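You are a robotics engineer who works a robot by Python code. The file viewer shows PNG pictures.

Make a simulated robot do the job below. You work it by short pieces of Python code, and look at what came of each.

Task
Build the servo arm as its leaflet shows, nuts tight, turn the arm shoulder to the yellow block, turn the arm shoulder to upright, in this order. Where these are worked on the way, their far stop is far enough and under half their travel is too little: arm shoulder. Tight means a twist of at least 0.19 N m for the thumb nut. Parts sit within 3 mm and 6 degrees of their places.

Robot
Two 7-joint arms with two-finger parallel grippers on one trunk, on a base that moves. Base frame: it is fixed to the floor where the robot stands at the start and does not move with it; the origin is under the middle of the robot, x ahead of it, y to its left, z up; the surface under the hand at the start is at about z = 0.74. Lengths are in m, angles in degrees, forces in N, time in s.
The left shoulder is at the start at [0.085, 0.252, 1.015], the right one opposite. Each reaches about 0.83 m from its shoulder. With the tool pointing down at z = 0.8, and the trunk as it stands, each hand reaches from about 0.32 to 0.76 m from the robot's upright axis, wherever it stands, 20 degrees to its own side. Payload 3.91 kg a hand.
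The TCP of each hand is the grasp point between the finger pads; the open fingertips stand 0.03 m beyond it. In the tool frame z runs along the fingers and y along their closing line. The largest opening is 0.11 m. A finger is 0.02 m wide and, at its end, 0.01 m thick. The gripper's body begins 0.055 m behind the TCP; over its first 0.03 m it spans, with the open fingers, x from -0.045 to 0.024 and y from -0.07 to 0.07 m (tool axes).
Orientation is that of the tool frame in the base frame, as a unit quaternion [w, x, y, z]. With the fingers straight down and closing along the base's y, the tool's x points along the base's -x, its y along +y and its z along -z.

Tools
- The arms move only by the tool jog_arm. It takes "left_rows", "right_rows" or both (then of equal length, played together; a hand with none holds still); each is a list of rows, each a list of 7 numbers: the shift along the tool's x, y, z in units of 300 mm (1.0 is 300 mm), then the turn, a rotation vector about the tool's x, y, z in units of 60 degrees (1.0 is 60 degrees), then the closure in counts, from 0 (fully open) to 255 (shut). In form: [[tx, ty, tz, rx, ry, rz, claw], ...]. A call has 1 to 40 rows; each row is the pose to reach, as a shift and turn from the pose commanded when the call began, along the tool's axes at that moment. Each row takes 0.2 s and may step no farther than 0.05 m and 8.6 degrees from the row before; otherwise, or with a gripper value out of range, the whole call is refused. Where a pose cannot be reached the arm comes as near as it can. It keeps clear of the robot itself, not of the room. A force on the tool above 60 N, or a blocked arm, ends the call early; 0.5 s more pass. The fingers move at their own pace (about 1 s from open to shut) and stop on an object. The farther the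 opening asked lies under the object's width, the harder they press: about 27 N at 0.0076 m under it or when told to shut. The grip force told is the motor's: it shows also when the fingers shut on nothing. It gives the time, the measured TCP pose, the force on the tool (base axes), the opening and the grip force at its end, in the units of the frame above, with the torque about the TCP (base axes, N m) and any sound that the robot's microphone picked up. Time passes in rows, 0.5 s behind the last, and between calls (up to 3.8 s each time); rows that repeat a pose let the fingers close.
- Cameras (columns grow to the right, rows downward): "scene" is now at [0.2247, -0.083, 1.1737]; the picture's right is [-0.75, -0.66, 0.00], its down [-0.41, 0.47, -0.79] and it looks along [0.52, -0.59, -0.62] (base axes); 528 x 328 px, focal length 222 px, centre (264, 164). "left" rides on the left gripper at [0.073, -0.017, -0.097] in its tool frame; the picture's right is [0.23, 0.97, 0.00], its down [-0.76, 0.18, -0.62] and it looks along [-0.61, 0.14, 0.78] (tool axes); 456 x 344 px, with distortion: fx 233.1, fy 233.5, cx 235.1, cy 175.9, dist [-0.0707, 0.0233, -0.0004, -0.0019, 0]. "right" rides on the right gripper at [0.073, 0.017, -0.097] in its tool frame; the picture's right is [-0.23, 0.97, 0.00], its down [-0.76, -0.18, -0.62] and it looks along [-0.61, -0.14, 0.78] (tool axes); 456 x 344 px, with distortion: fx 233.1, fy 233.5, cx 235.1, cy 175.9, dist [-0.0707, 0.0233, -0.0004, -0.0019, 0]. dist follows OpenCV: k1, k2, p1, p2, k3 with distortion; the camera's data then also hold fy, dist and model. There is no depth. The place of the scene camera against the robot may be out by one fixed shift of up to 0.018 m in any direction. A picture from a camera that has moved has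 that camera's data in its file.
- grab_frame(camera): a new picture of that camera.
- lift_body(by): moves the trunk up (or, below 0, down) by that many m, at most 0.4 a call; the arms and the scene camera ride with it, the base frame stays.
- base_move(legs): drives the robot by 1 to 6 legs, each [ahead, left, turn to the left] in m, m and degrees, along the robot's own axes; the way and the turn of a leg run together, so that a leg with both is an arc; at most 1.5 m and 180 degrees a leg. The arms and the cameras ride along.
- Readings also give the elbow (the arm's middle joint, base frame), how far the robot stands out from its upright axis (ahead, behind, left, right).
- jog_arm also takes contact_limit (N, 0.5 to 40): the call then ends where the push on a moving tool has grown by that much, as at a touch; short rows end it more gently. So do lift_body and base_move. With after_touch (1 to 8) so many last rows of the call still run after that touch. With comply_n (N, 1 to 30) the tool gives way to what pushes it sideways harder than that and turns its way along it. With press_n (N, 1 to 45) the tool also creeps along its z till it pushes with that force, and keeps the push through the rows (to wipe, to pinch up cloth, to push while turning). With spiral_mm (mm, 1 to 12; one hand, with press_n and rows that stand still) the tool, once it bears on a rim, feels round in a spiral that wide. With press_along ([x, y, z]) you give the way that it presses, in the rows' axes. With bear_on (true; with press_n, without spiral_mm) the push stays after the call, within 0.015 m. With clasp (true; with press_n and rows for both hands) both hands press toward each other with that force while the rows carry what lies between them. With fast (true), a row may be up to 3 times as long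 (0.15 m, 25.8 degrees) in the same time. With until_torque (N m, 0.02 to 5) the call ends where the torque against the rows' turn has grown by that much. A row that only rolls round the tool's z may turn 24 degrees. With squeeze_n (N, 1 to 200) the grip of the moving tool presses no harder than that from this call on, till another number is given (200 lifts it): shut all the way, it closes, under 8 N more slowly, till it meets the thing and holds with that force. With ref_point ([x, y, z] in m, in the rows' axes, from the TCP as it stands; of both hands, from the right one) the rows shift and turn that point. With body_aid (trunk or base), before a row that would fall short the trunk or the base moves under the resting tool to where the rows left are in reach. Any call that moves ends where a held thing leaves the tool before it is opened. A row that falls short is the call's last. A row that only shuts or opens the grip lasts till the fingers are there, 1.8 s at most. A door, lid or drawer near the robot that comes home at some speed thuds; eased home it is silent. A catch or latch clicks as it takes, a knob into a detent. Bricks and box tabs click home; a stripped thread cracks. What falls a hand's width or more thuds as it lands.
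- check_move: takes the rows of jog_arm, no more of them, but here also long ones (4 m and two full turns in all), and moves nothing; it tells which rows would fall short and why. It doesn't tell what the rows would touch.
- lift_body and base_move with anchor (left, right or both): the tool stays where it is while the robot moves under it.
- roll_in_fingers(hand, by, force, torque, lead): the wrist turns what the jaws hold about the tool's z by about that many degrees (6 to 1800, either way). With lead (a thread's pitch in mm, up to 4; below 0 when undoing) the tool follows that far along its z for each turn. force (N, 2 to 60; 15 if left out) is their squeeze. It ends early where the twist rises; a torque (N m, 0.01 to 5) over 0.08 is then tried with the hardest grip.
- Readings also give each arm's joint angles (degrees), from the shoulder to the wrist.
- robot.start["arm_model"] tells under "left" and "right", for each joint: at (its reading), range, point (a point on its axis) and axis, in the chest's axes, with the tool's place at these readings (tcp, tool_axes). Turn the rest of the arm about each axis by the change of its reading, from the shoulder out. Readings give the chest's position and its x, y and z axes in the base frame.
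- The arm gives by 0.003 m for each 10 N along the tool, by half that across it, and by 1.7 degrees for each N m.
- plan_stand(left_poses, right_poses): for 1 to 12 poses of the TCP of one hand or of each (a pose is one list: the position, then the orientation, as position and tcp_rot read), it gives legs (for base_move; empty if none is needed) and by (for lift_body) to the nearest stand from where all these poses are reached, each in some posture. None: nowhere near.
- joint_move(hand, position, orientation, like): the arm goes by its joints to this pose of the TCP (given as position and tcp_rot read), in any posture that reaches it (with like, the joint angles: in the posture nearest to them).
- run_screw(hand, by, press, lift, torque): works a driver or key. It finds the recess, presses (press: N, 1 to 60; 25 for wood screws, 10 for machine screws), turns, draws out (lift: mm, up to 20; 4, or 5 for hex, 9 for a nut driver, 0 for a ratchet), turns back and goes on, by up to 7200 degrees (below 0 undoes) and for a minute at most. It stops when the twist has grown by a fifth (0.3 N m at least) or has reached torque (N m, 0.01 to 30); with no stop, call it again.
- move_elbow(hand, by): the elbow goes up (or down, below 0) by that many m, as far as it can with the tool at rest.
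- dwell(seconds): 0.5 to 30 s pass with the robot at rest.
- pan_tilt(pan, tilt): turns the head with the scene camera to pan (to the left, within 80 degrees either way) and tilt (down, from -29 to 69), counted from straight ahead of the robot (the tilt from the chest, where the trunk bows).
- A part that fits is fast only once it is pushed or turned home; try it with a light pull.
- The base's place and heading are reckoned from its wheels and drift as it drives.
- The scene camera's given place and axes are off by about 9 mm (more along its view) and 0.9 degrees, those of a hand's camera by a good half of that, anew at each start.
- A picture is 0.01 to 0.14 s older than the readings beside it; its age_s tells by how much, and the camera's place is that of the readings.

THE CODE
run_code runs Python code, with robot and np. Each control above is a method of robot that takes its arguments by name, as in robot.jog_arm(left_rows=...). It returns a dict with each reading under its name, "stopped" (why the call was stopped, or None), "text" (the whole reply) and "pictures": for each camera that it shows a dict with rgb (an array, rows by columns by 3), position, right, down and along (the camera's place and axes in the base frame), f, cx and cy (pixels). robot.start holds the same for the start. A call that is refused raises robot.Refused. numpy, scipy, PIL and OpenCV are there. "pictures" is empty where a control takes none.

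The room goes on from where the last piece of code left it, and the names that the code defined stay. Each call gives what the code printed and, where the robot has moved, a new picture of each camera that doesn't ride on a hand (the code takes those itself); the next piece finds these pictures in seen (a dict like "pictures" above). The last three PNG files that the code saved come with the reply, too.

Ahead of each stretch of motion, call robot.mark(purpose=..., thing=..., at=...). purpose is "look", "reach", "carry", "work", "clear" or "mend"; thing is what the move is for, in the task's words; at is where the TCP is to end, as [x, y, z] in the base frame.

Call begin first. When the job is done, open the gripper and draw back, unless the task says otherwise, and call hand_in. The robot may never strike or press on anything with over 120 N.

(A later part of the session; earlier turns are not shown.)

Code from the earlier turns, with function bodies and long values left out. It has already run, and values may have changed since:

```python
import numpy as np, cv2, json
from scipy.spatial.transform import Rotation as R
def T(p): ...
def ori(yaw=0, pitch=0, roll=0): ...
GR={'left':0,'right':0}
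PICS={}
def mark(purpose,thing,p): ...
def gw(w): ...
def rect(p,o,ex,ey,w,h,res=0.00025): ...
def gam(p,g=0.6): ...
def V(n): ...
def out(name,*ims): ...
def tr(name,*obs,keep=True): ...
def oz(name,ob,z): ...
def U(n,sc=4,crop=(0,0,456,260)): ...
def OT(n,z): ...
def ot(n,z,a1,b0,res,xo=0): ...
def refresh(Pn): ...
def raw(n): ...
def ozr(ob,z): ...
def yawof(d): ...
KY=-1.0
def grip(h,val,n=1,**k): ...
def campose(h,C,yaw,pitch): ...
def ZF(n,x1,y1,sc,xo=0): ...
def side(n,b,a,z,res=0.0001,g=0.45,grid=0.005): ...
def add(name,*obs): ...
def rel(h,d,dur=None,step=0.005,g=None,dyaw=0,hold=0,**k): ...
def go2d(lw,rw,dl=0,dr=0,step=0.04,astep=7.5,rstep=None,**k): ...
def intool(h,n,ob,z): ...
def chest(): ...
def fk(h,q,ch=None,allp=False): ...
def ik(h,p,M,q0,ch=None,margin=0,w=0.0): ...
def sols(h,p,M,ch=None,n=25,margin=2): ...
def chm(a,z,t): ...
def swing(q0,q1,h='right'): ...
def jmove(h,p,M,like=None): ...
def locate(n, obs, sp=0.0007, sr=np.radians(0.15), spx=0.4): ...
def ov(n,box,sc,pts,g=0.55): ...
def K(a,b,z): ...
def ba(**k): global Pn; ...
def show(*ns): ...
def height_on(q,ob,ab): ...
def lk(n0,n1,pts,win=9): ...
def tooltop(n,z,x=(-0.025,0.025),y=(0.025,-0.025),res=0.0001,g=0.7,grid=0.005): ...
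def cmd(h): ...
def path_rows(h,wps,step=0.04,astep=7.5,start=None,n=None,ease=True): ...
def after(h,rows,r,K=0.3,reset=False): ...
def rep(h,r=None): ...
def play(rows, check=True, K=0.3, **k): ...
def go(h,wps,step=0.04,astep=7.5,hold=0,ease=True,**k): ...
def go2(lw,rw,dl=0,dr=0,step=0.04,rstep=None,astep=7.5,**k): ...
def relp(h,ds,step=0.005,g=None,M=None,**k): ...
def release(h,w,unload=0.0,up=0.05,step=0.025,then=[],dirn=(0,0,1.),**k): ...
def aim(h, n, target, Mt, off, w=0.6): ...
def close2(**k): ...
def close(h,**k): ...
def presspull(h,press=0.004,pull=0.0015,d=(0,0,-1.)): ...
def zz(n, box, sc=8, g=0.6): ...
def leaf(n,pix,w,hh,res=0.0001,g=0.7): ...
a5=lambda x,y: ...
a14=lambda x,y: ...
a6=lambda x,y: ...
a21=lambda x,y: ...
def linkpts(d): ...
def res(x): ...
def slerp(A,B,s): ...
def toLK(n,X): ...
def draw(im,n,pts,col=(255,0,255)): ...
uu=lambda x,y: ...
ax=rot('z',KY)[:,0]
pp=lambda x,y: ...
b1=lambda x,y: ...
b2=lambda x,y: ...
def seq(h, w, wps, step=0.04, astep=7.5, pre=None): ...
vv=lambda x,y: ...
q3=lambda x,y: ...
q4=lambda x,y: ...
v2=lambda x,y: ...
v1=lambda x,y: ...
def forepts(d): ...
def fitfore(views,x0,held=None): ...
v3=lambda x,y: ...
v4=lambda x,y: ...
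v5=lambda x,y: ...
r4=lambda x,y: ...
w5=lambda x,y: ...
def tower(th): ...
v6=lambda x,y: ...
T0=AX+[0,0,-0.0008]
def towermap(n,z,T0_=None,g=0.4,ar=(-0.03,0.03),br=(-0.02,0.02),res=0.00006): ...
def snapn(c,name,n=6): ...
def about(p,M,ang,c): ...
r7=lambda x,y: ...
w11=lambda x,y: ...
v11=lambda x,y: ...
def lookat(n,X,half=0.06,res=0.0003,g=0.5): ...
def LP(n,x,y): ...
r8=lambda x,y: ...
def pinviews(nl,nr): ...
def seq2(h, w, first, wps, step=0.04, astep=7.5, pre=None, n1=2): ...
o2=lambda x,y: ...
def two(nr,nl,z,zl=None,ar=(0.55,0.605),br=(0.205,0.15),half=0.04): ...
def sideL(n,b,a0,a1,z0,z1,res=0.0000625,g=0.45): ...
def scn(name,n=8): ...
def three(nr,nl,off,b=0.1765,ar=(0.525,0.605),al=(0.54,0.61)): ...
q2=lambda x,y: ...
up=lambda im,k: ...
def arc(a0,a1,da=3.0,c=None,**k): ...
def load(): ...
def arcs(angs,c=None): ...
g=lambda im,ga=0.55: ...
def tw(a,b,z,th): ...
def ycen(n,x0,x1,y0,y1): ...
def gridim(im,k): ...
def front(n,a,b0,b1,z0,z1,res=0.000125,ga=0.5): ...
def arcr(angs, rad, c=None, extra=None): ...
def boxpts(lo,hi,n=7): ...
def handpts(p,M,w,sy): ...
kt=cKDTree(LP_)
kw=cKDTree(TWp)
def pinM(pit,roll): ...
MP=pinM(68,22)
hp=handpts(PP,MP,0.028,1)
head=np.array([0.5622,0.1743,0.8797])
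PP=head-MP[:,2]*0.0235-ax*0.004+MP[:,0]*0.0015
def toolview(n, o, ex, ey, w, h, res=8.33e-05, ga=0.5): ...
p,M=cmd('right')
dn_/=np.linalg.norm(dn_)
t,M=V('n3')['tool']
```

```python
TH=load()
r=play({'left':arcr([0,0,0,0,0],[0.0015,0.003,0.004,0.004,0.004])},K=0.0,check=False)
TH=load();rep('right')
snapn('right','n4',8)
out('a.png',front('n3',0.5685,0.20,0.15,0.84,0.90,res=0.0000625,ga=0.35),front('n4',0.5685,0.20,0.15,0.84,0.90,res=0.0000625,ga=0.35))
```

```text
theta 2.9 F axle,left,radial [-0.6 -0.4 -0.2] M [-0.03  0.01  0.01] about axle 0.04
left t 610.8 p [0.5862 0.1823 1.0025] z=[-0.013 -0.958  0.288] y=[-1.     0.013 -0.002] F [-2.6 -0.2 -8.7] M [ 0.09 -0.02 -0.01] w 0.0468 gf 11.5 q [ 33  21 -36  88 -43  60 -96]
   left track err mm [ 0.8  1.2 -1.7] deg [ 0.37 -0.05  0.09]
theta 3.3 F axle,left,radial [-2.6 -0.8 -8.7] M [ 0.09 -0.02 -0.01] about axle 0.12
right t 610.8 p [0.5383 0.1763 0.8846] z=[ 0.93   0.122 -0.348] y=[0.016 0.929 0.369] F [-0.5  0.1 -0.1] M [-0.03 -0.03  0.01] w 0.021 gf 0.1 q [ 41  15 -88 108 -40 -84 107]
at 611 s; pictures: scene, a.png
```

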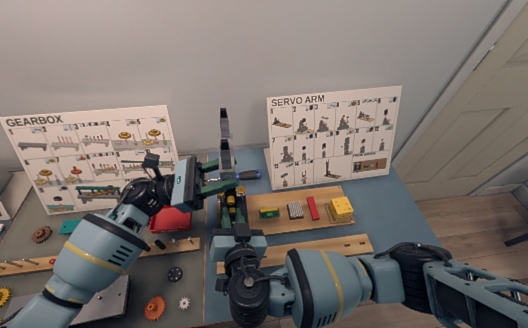

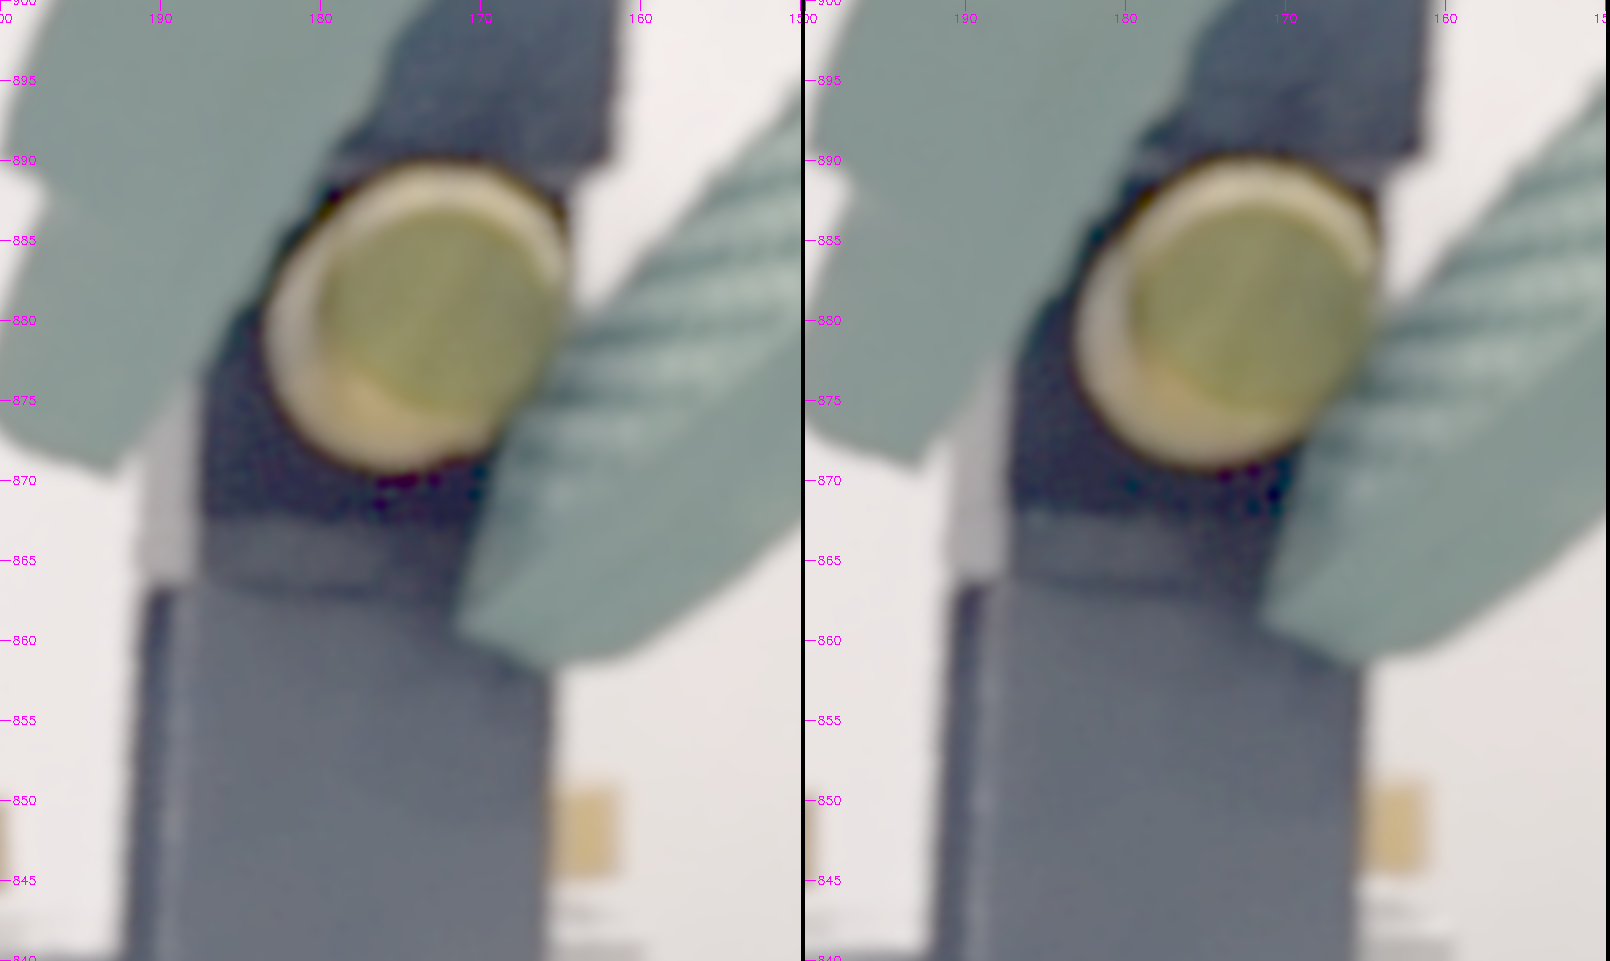

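```python
r=play({'left':arcr([0,0,0,0],[-0.002,-0.004,-0.004,-0.004])},K=0.0,check=False)
TH=load()
y=-0.0008/0.3
r=play({'right':[[0,y,0,0,0,0,gw(0.019)],[0,y,0,0,0,0,255],[0,y,0,0,0,0,255],[0,y,0,0,0,0,255]]},check=False,K=0.0,squeeze_n=20)
TH=load()
snapn('right','n5',6)
out('a.png',front('n4',0.5685,0.20,0.15,0.84,0.90,res=0.0000625,ga=0.35),front('n5',0.5685,0.20,0.15,0.84,0.90,res=0.0000625,ga=0.35))
```

```text
left t 611.7 p [0.5861 0.1824 1.0025] z=[-0.013 -0.957  0.289] y=[-1.     0.013 -0.003] F [-1.6 -0.7 -0.1] M [0.19 0.07 0.02] w 0.0468 gf 11.0 q [ 33  21 -36  88 -43  60 -96]
   left track err mm [0.7 1.1 2.3] deg [ 0.3  -0.11  0.07]
theta 3.2 F axle,left,radial [-1.6 -0.7 -0. ] M [0.19 0.08 0.02] about axle 0.32
right t 613.1 p [0.536  0.1736 0.884 ] z=[ 0.931  0.113 -0.347] y=[0.024 0.93  0.367] F [ 0.1 -2.2  0.7] M [-0.   -0.03 -0.12] w 0.0139 gf 15.9 q [ 40  15 -88 108 -40 -85 107]
   right track err mm [-1.  -0.5 -1.1] deg [-0.38 -0.06 -0.49]
theta 3.2 F axle,left,radial [-0.5  0.7  1.2] M [ 0.12 -0.03  0.01] about axle 0.01
at 613 s; pictures: scene, a.png
```

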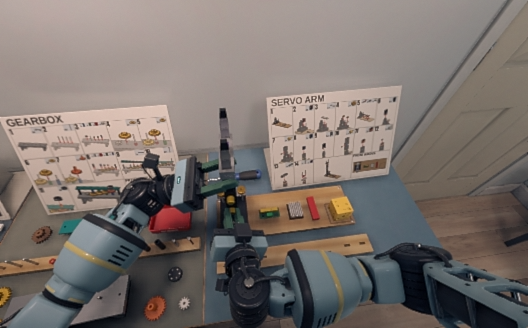

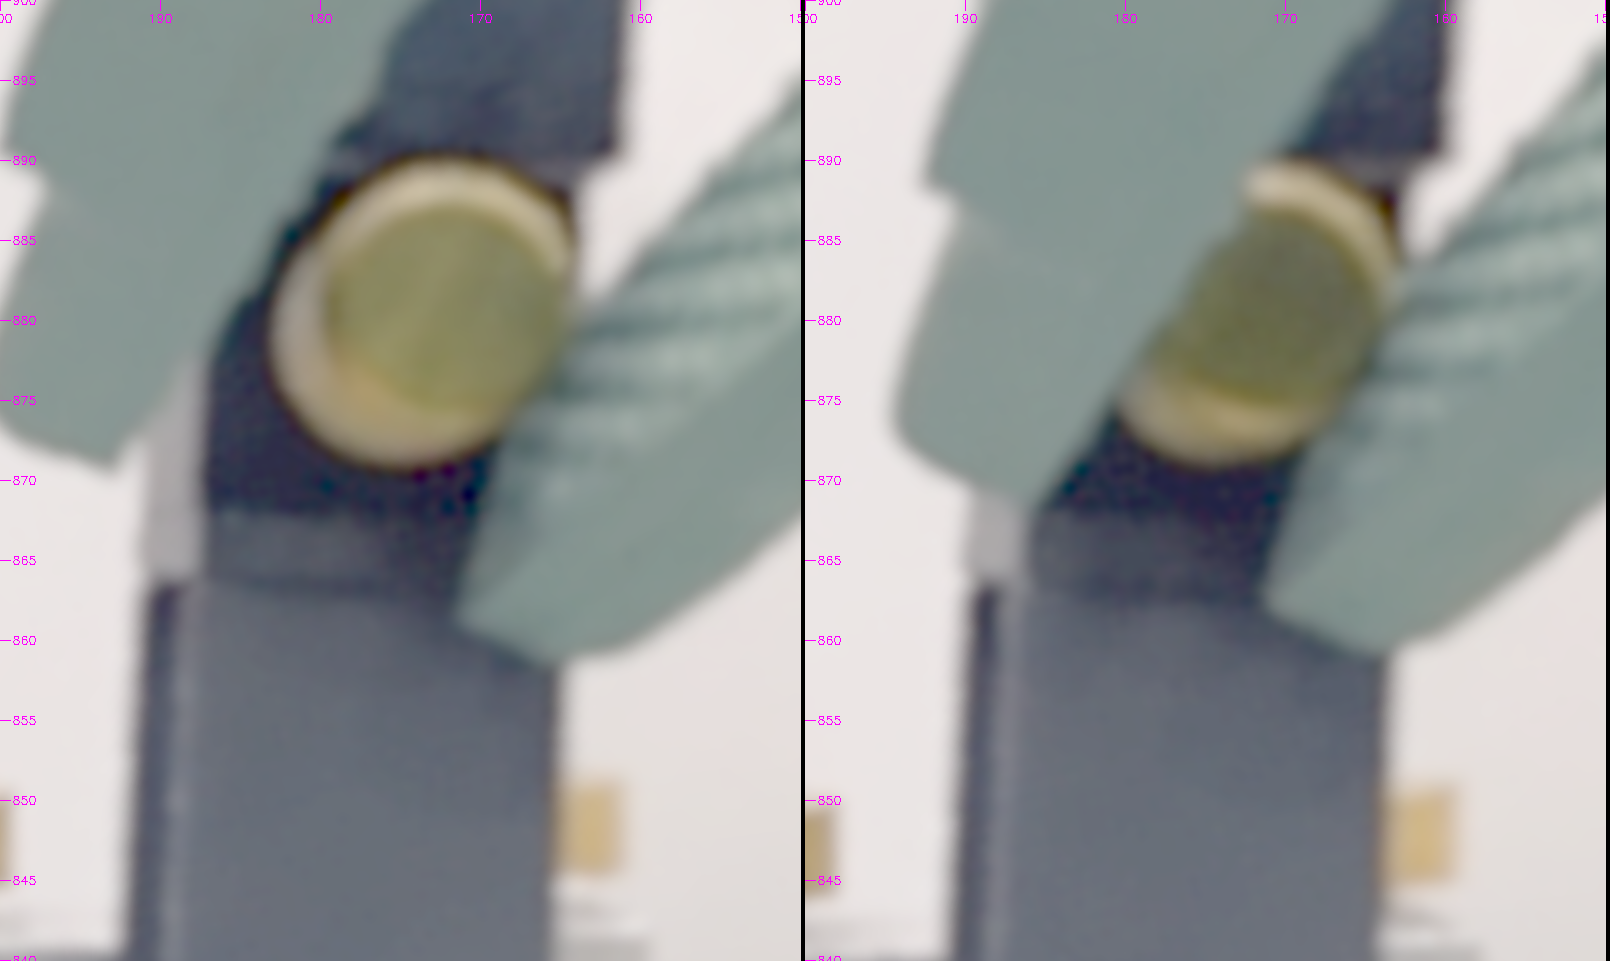

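```python
presspull('right',0.003,0.0016,d=ax)
TH=load()
snapn('right','n6',6)
out('a.png',front('n5',0.5685,0.20,0.15,0.84,0.90,res=0.0000625,ga=0.35),front('n6',0.5685,0.20,0.15,0.84,0.90,res=0.0000625,ga=0.35))
```

```text
right t 614.0 p [0.537  0.1733 0.8841] z=[ 0.93   0.117 -0.35 ] y=[0.021 0.93  0.368] F [-5.7 -3.6  0.9] M [-0.05 -0.01 -0.13] w 0.0139 gf 16.3 q [ 40  15 -88 108 -40 -85 107]
   right track err mm [-3.  -0.7 -1. ] deg [-0.29  0.09 -0.28]
right t 614.9 p [0.5369 0.1736 0.8849] z=[ 0.93   0.12  -0.347] y=[0.018 0.929 0.369] F [ 2.7 -0.6  0.3] M [-0.03 -0.01 -0.02] w 0.0139 gf 15.9 q [ 40  15 -88 109 -40 -84 107]
   right track err mm [ 1.5 -0.5 -0.2] deg [-0.24 -0.06 -0.15]
theta 3.1 F axle,left,radial [-0.9  0.7  0.9] M [ 0.09  0.01 -0.01] about axle -0.02
at 615 s; pictures: scene, a.png
```

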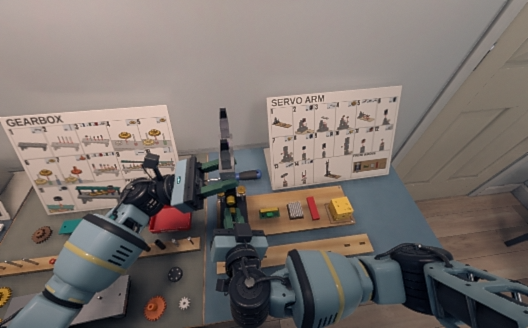

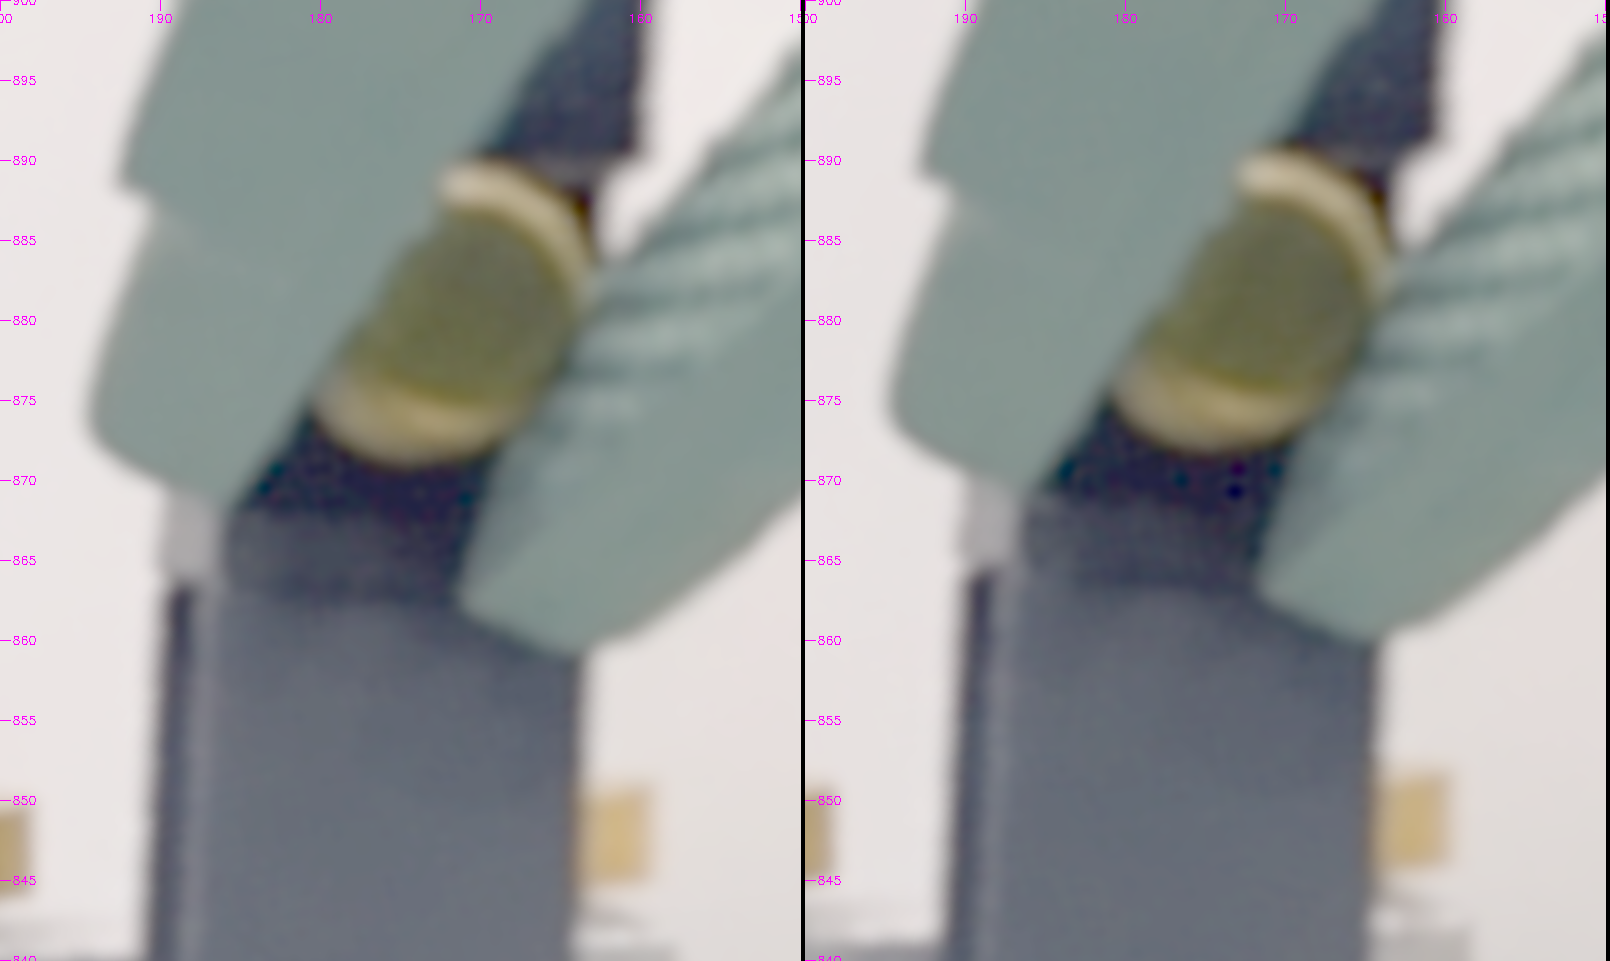

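```python
p,M=cmd('right')
r=go('right',[(p-ax*0.001,None)],step=0.003,hold=3,K=0.0,check=False)
snapn('right','n7',6)
out('a.png',*[up(g(PICS[n]['rgb'][::-1,::-1][160:250,200:280],0.5),8) for n in ('n5','n6','n7')])
```

```text
right t 615.8 p [0.5355 0.1737 0.8833] z=[ 0.929  0.117 -0.351] y=[0.022 0.93  0.367] F [ 4.7 -0.2  0.2] M [-0.01  0.04  0.01] w 0.0139 gf 16.2 q [ 40  15 -88 109 -40 -84 107]
   right track err mm [ 1.1 -0.4 -1.8] deg [-0.32  0.14 -0.28]
at 616 s; pictures: scene, a.png
```

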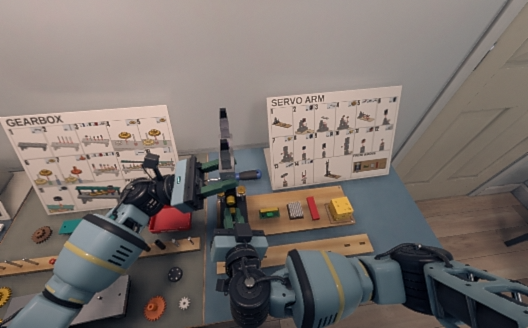

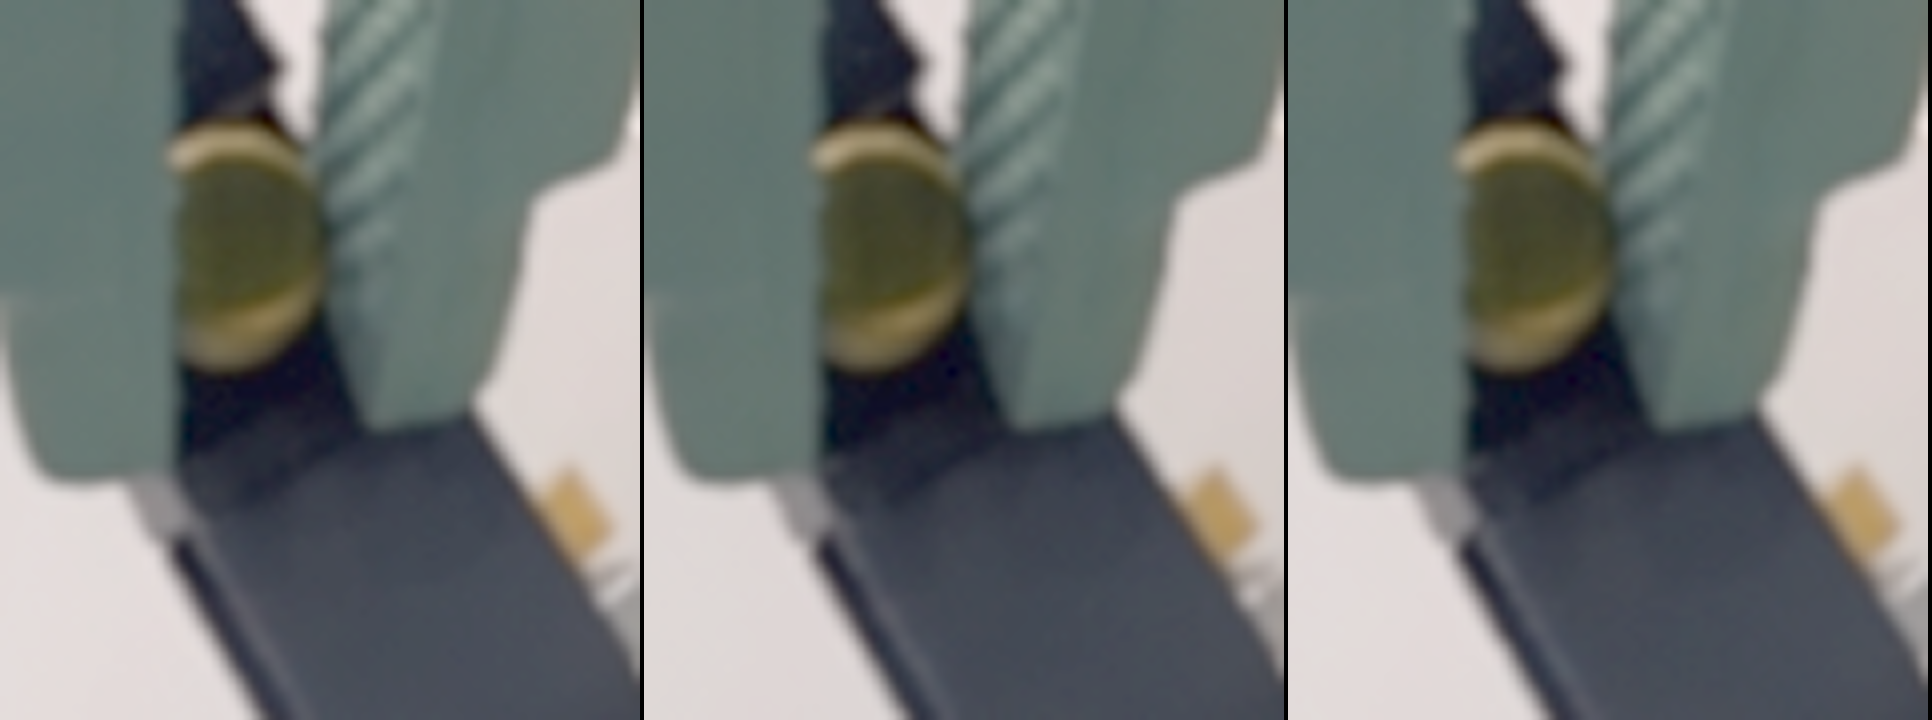

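```python
P=np.array([0.46,0.04,0.853]);Mv=ori(14,47)
wps=[(np.array([0.478,0.13,0.875]),slerp(MP,Mv,0.3),gw(0.02)),(P,Mv,gw(0.012))]
rows=seq2('right',0.021,-ax*0.028,wps,0.035,pre=ax*0.0026)
mark('clear','pin',P)
r=play({'right':rows},squeeze_n=200)
TH=load()
snapn('right','p1',8);snapn('left','p1l',2)
out('b.png',front('m8',0.567,0.205,0.135,0.80,0.90,res=0.0001,ga=0.4),front('p1',0.567,0.205,0.135,0.80,0.90,res=0.0001,ga=0.4))
# a lower grip, on the upper link: reach over the whole arc
p0,M0_=cmd('left')
rowf=lambda p,M:[float(x) for x in np.r_[M0_.T@(p-p0)/0.3,np.degrees(R.from_matrix(M0_.T@M).as_rotvec())/60]]+[GR['left']]
for pit in (-80,-90,-100):
    M_=ori(KY+90,pit);pg2=np.array([0.5858,0.178,0.917])-M_[:,2]*0.015
    q,Q=about(pg2,M_,3,T0)
    rows=[rowf(p0-M0_[:,2]*0.05,M0_),rowf(q-Q[:,2]*0.05,Q),rowf(q,Q)]+[rowf(*about(pg2,M_,a,T0)) for a in range(5,96,5)]
    print(pit,pg2.round(4),robot.check_move(left_rows=rows)['text'][:200])
```

```text
right t 619.0 p [0.4587 0.0413 0.8545] z=[ 0.709  0.174 -0.684] y=[-0.244  0.97  -0.006] F [ 0.2  0.3 -0.2] M [-0.02 -0.01 -0.01] w 0.012 gf 0.1 q [ 45  42 -95 133 -17 -82  84]
   right track err mm [-1.3  1.3  1.5] deg [-0.37  0.05  0.13]
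theta 3.0 F axle,left,radial [-0.2 -0.3  0.4] M [ 0.08 -0.03 -0.06] about axle 0.15
-80 [0.5861 0.1928 0.9196] every row is in reach
-90 [0.5861 0.193  0.917 ] every row is in reach
-100 [0.5861 0.1928 0.9144] every row is in reach
at 619 s; pictures: scene, b.png
```

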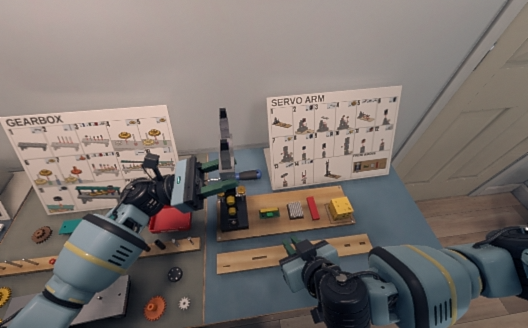

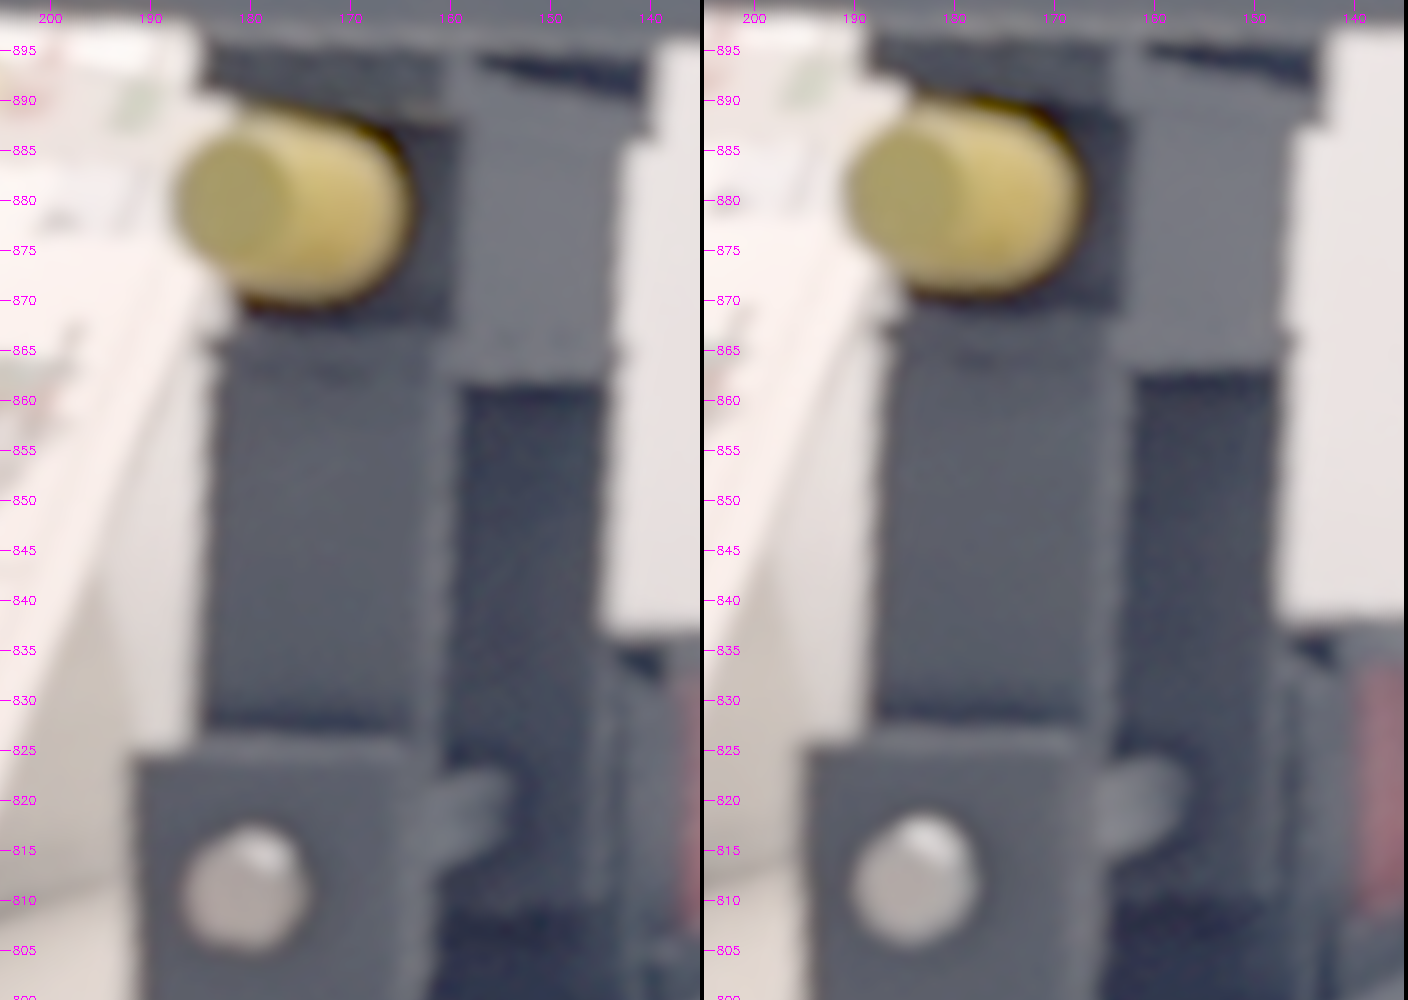

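```python
M_=ori(KY+90,-80);pg2=np.array([0.5858,0.178,0.917])-M_[:,2]*0.015
q,Q=about(pg2,M_,3.2,T0)
p0,M0_=cmd('left')
wps=[(q-Q[:,2]*0.055+np.array([0,0,0.012]),Q),(q-Q[:,2]*0.03,Q),(q,Q)]
rows=seq2('left',0.063,-M0_[:,2]*0.048,wps,0.025,astep=6)
mark('reach','arm shoulder',q)
r=play({'left':rows})
snapn('left','p2l',4);snapn('right','p2',4)
print(T(np.array(r['left_elbow'])))
out('a.png',up(g(PICS['p2l']['rgb'][::-1,::-1],0.7),2),sideL('p2l',0.1855,0.54,0.635,0.88,0.98,0.00014,g=0.45))
out('b.png',up(g(PICS['p2']['rgb'][::-1,::-1][100:300,30:260],0.6),4))
```

```text
left t 622.2 p [0.5872 0.1855 0.9221] z=[-0.012 -0.974 -0.225] y=[-1.     0.012  0.001] F [-0.1 -0.3  0.4] M [ 0.01 -0.02  0.03] w 0.0627 gf 0.0 q [ 40  30 -49  91 -66  51 -80]
   left track err mm [ 1.3 -1.2  1.9] deg [-0.21  0.04  0.29]
[0.3398 0.5557 0.9922]
at 622 s; pictures: scene, a.png, b.png
```

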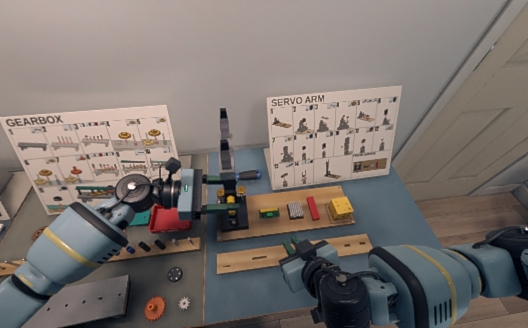

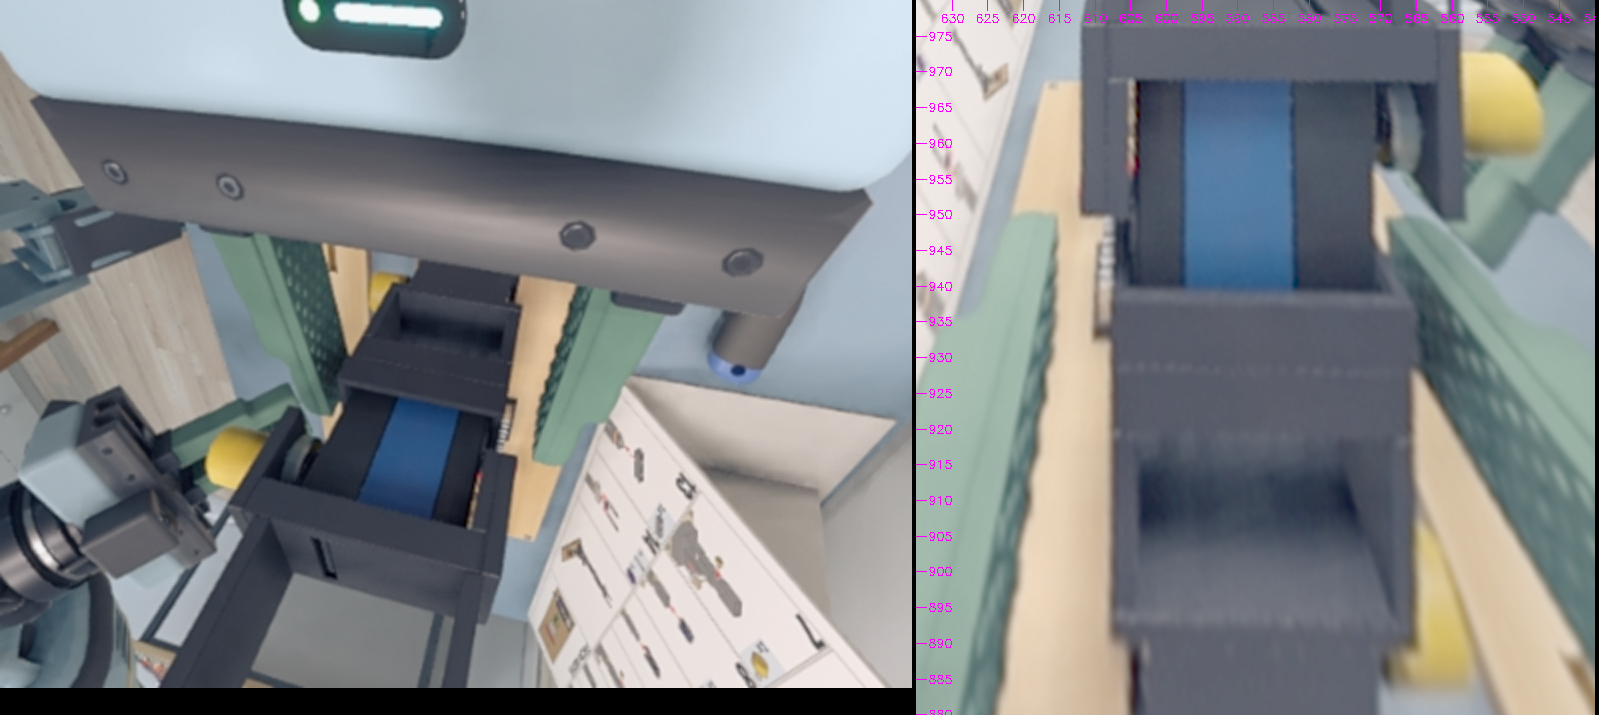

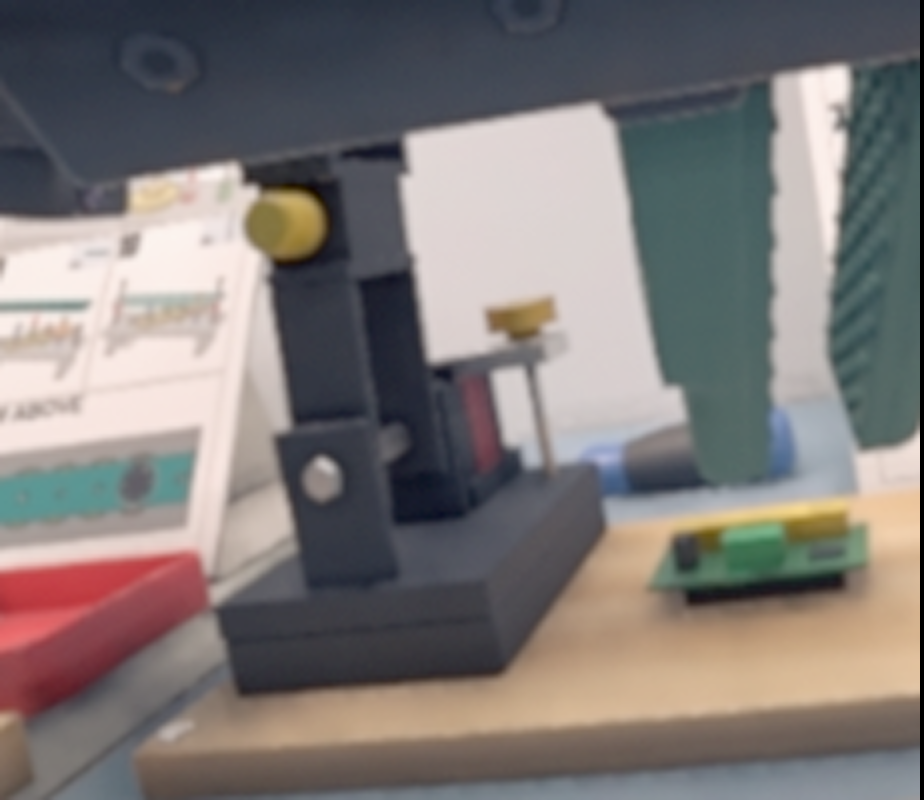

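```python
r=close('left',squeeze_n=13)
PG2,MG2=cmd('left');MG=about(PG2,MG2,-3.2,T0)[1]   # theta now counts the arm's own lean
TH=load()
snapn('left','q0l',2)
C=np.array([0.5864,0.1785,0.813])
mark('work','arm shoulder',about(PG2,MG2,84,C)[0])
r=play({'left':arcs(np.arange(3,27.1,3))},K=0.0,contact_limit=13)
TH=load()
snapn('left','q1l',2);snapn('right','q1',6)
out('a.png',front('q1',0.567,0.205,0.095,0.79,0.90,res=0.000125,ga=0.4),up(g(PICS['q1l']['rgb'][::-1,::-1],0.7),2))
```

```text
left t 623.6 p [0.5866 0.1859 0.9231] z=[-0.017 -0.974 -0.226] y=[-1.     0.017 -0.   ] F [-0.7  0.   0.1] M [ 0.02 -0.05  0.05] w 0.0436 gf 13.2 q [ 40  30 -49  91 -66  51 -80]
   left track err mm [ 0.3 -0.4  2.4] deg [-0.06 -0.02 -0.09]
theta 3.1 F axle,left,radial [-0.7  0.   0.1] M [ 0.02 -0.04  0.05] about axle 0.02
left t 626.0 p [0.5848 0.1376 0.9153] z=[-0.014 -0.766 -0.643] y=[-1.     0.019 -0.001] F [-0.6  2.9  2.7] M [ 0.02  0.14 -0.05] w 0.0436 gf 13.4 q [ 58  28 -68  97 -97  51 -41]
   left track err mm [-0.7  1.   2.7] deg [-0.15 -0.02 -0.14]
theta 30.1 F axle,left,radial [-0.6  3.9  0.9] M [ 0.02  0.1  -0.11] about axle -0.39
at 626 s; pictures: scene, a.png
```

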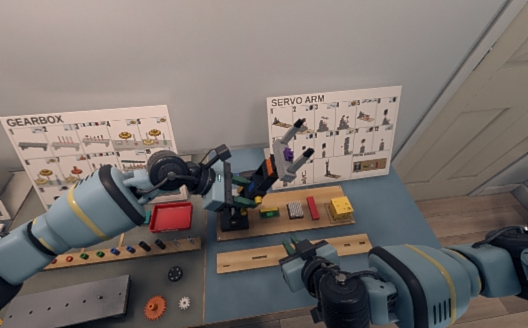

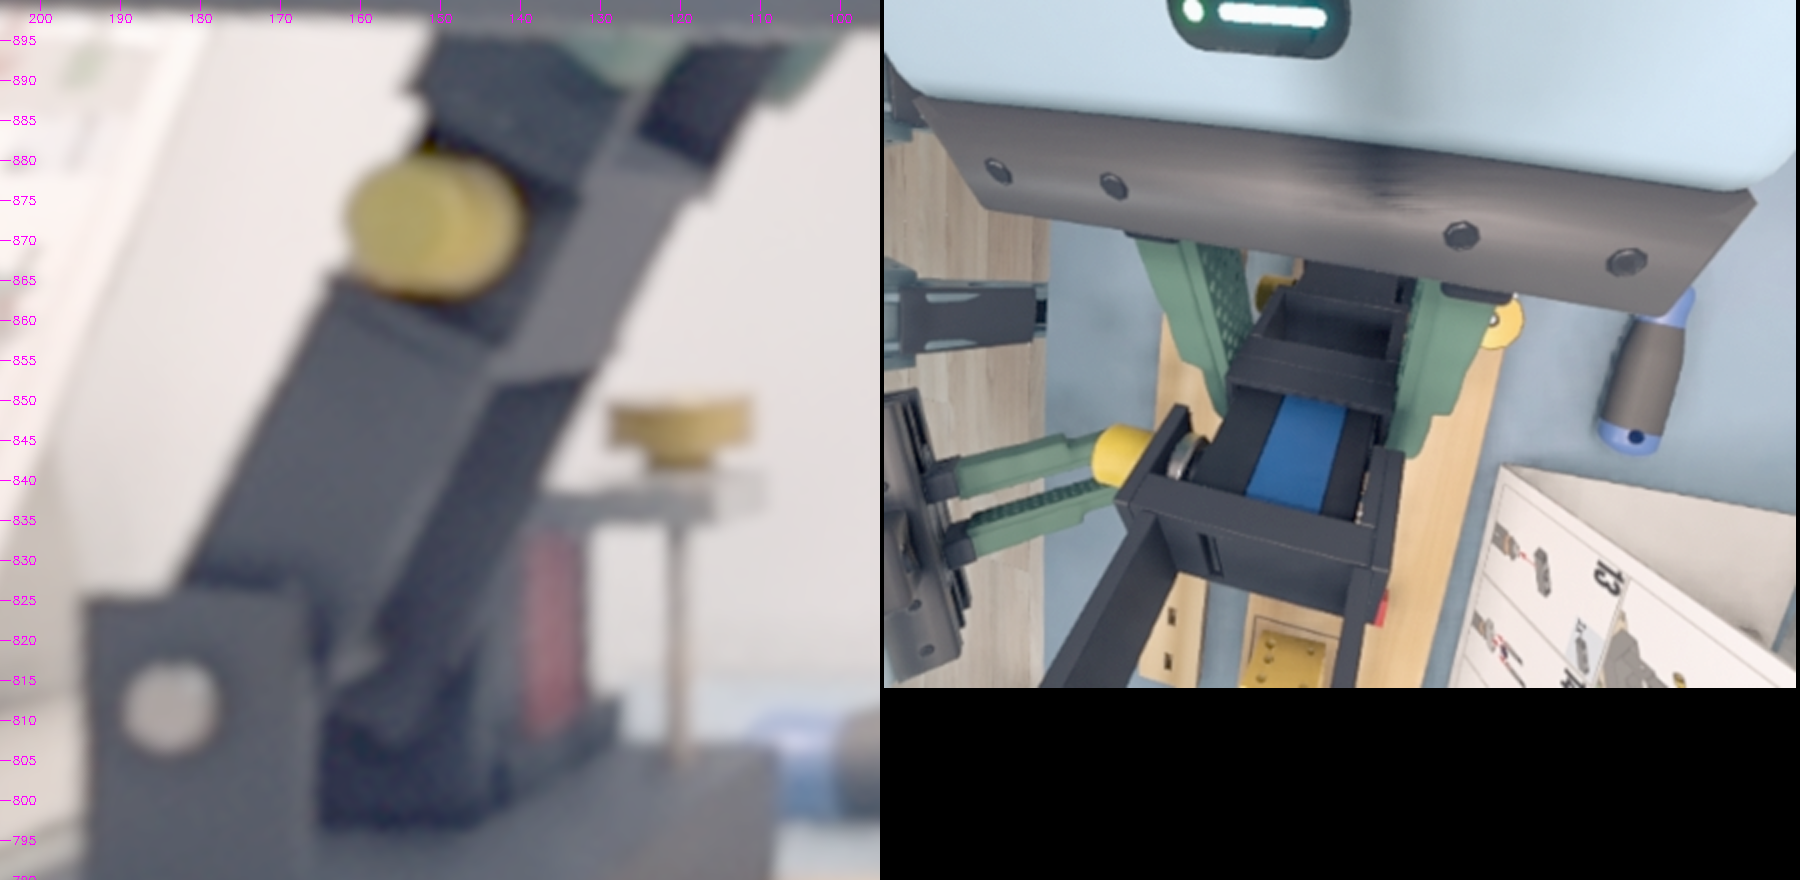

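```python
angs=np.r_[np.arange(3,48.1,3),[50,52,53.5,54.8]]
r=play({'left':arcs(angs)},K=0.0,contact_limit=8)
TH=load()
snapn('left','q2l',2);snapn('right','q2',10)
out('a.png',np.vstack([front('m3',0.567,0.205,0.085,0.79,0.84,res=0.00007,ga=0.4),front('q2',0.567,0.205,0.085,0.79,0.84,res=0.00007,ga=0.4)]))
def blobs(n):
    im=front(n,0.567,0.205,0.085,0.79,0.91,res=0.0002,ga=1.0).astype(float)
    Rr,G_,B_=im[...,0],im[...,1],im[...,2]
    from scipy import ndimage as nd
    m=(G_>1.35*B_+6)&(Rr>1.35*B_+6)&(G_>0.72*Rr);m[:,:60]=0;m[:30]=0
    lab,k=nd.label(nd.binary_opening(m,iterations=2));sz=nd.sum(m,lab,range(1,k+1));y,x=nd.center_of_mass(lab==1+np.argmax(sz))
    pin=np.array([0.205-x*0.0002,0.91-y*0.0002])
    L=im.mean(2);m=np.zeros_like(m);m[450:545,70:170]=L[450:545,70:170]>np.median(L[450:545,70:170])+18
    lab,k=nd.label(nd.binary_opening(m,iterations=2));sz=nd.sum(m,lab,range(1,k+1));y,x=nd.center_of_mass(lab==1+np.argmax(sz))
    a_=np.array([0.205-x*0.0002,0.91-y*0.0002]);d=pin-a_
    return (pin*1e3).round(1),(a_*1e3).round(1),round(np.degrees(np.arctan2(-d[0],d[1])),1)
for n in ('m2','m3','m4','m5','q2','m8','p1'): print(n,blobs(n))
```

```text
left t 630.9 p [0.5844 0.071  0.8394] z=[ 0.004  0.087 -0.996] y=[-1.     0.018 -0.002] F [-3.2 -3.9  1.3] M [ 0.01  0.14 -0.01] w 0.0436 gf 13.3 q [  74   -7  -91   64 -117   85  -17]
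   left track err mm [ 0.  -2.   3.3] deg [ 0.07 -0.03 -0.07]
theta 85.1 F axle,left,radial [-3.1  1.   4. ] M [ 0.01  0.   -0.14] about axle -0.02
m2 (array([115.7, 812.3]), array([183. , 810.7]), np.float64(88.6))
m3 (array([115.1, 812.5]), array([182.7, 810.7]), np.float64(88.4))
m4 (array([114.4, 813.4]), array([182. , 811.1]), np.float64(88.0))
m5 (array([112.9, 814.3]), array([180.3, 812.8]), np.float64(88.7))
q2 (array([116.9, 819.3]), array([184.3, 811.8]), np.float64(83.6))
m8 (array([176.6, 880.2]), array([180.5, 811.1]), np.float64(3.2))
p1 (array([179.4, 880.6]), array([183.9, 812.1]), np.float64(3.7))
at 631 s; pictures: scene, a.png
```

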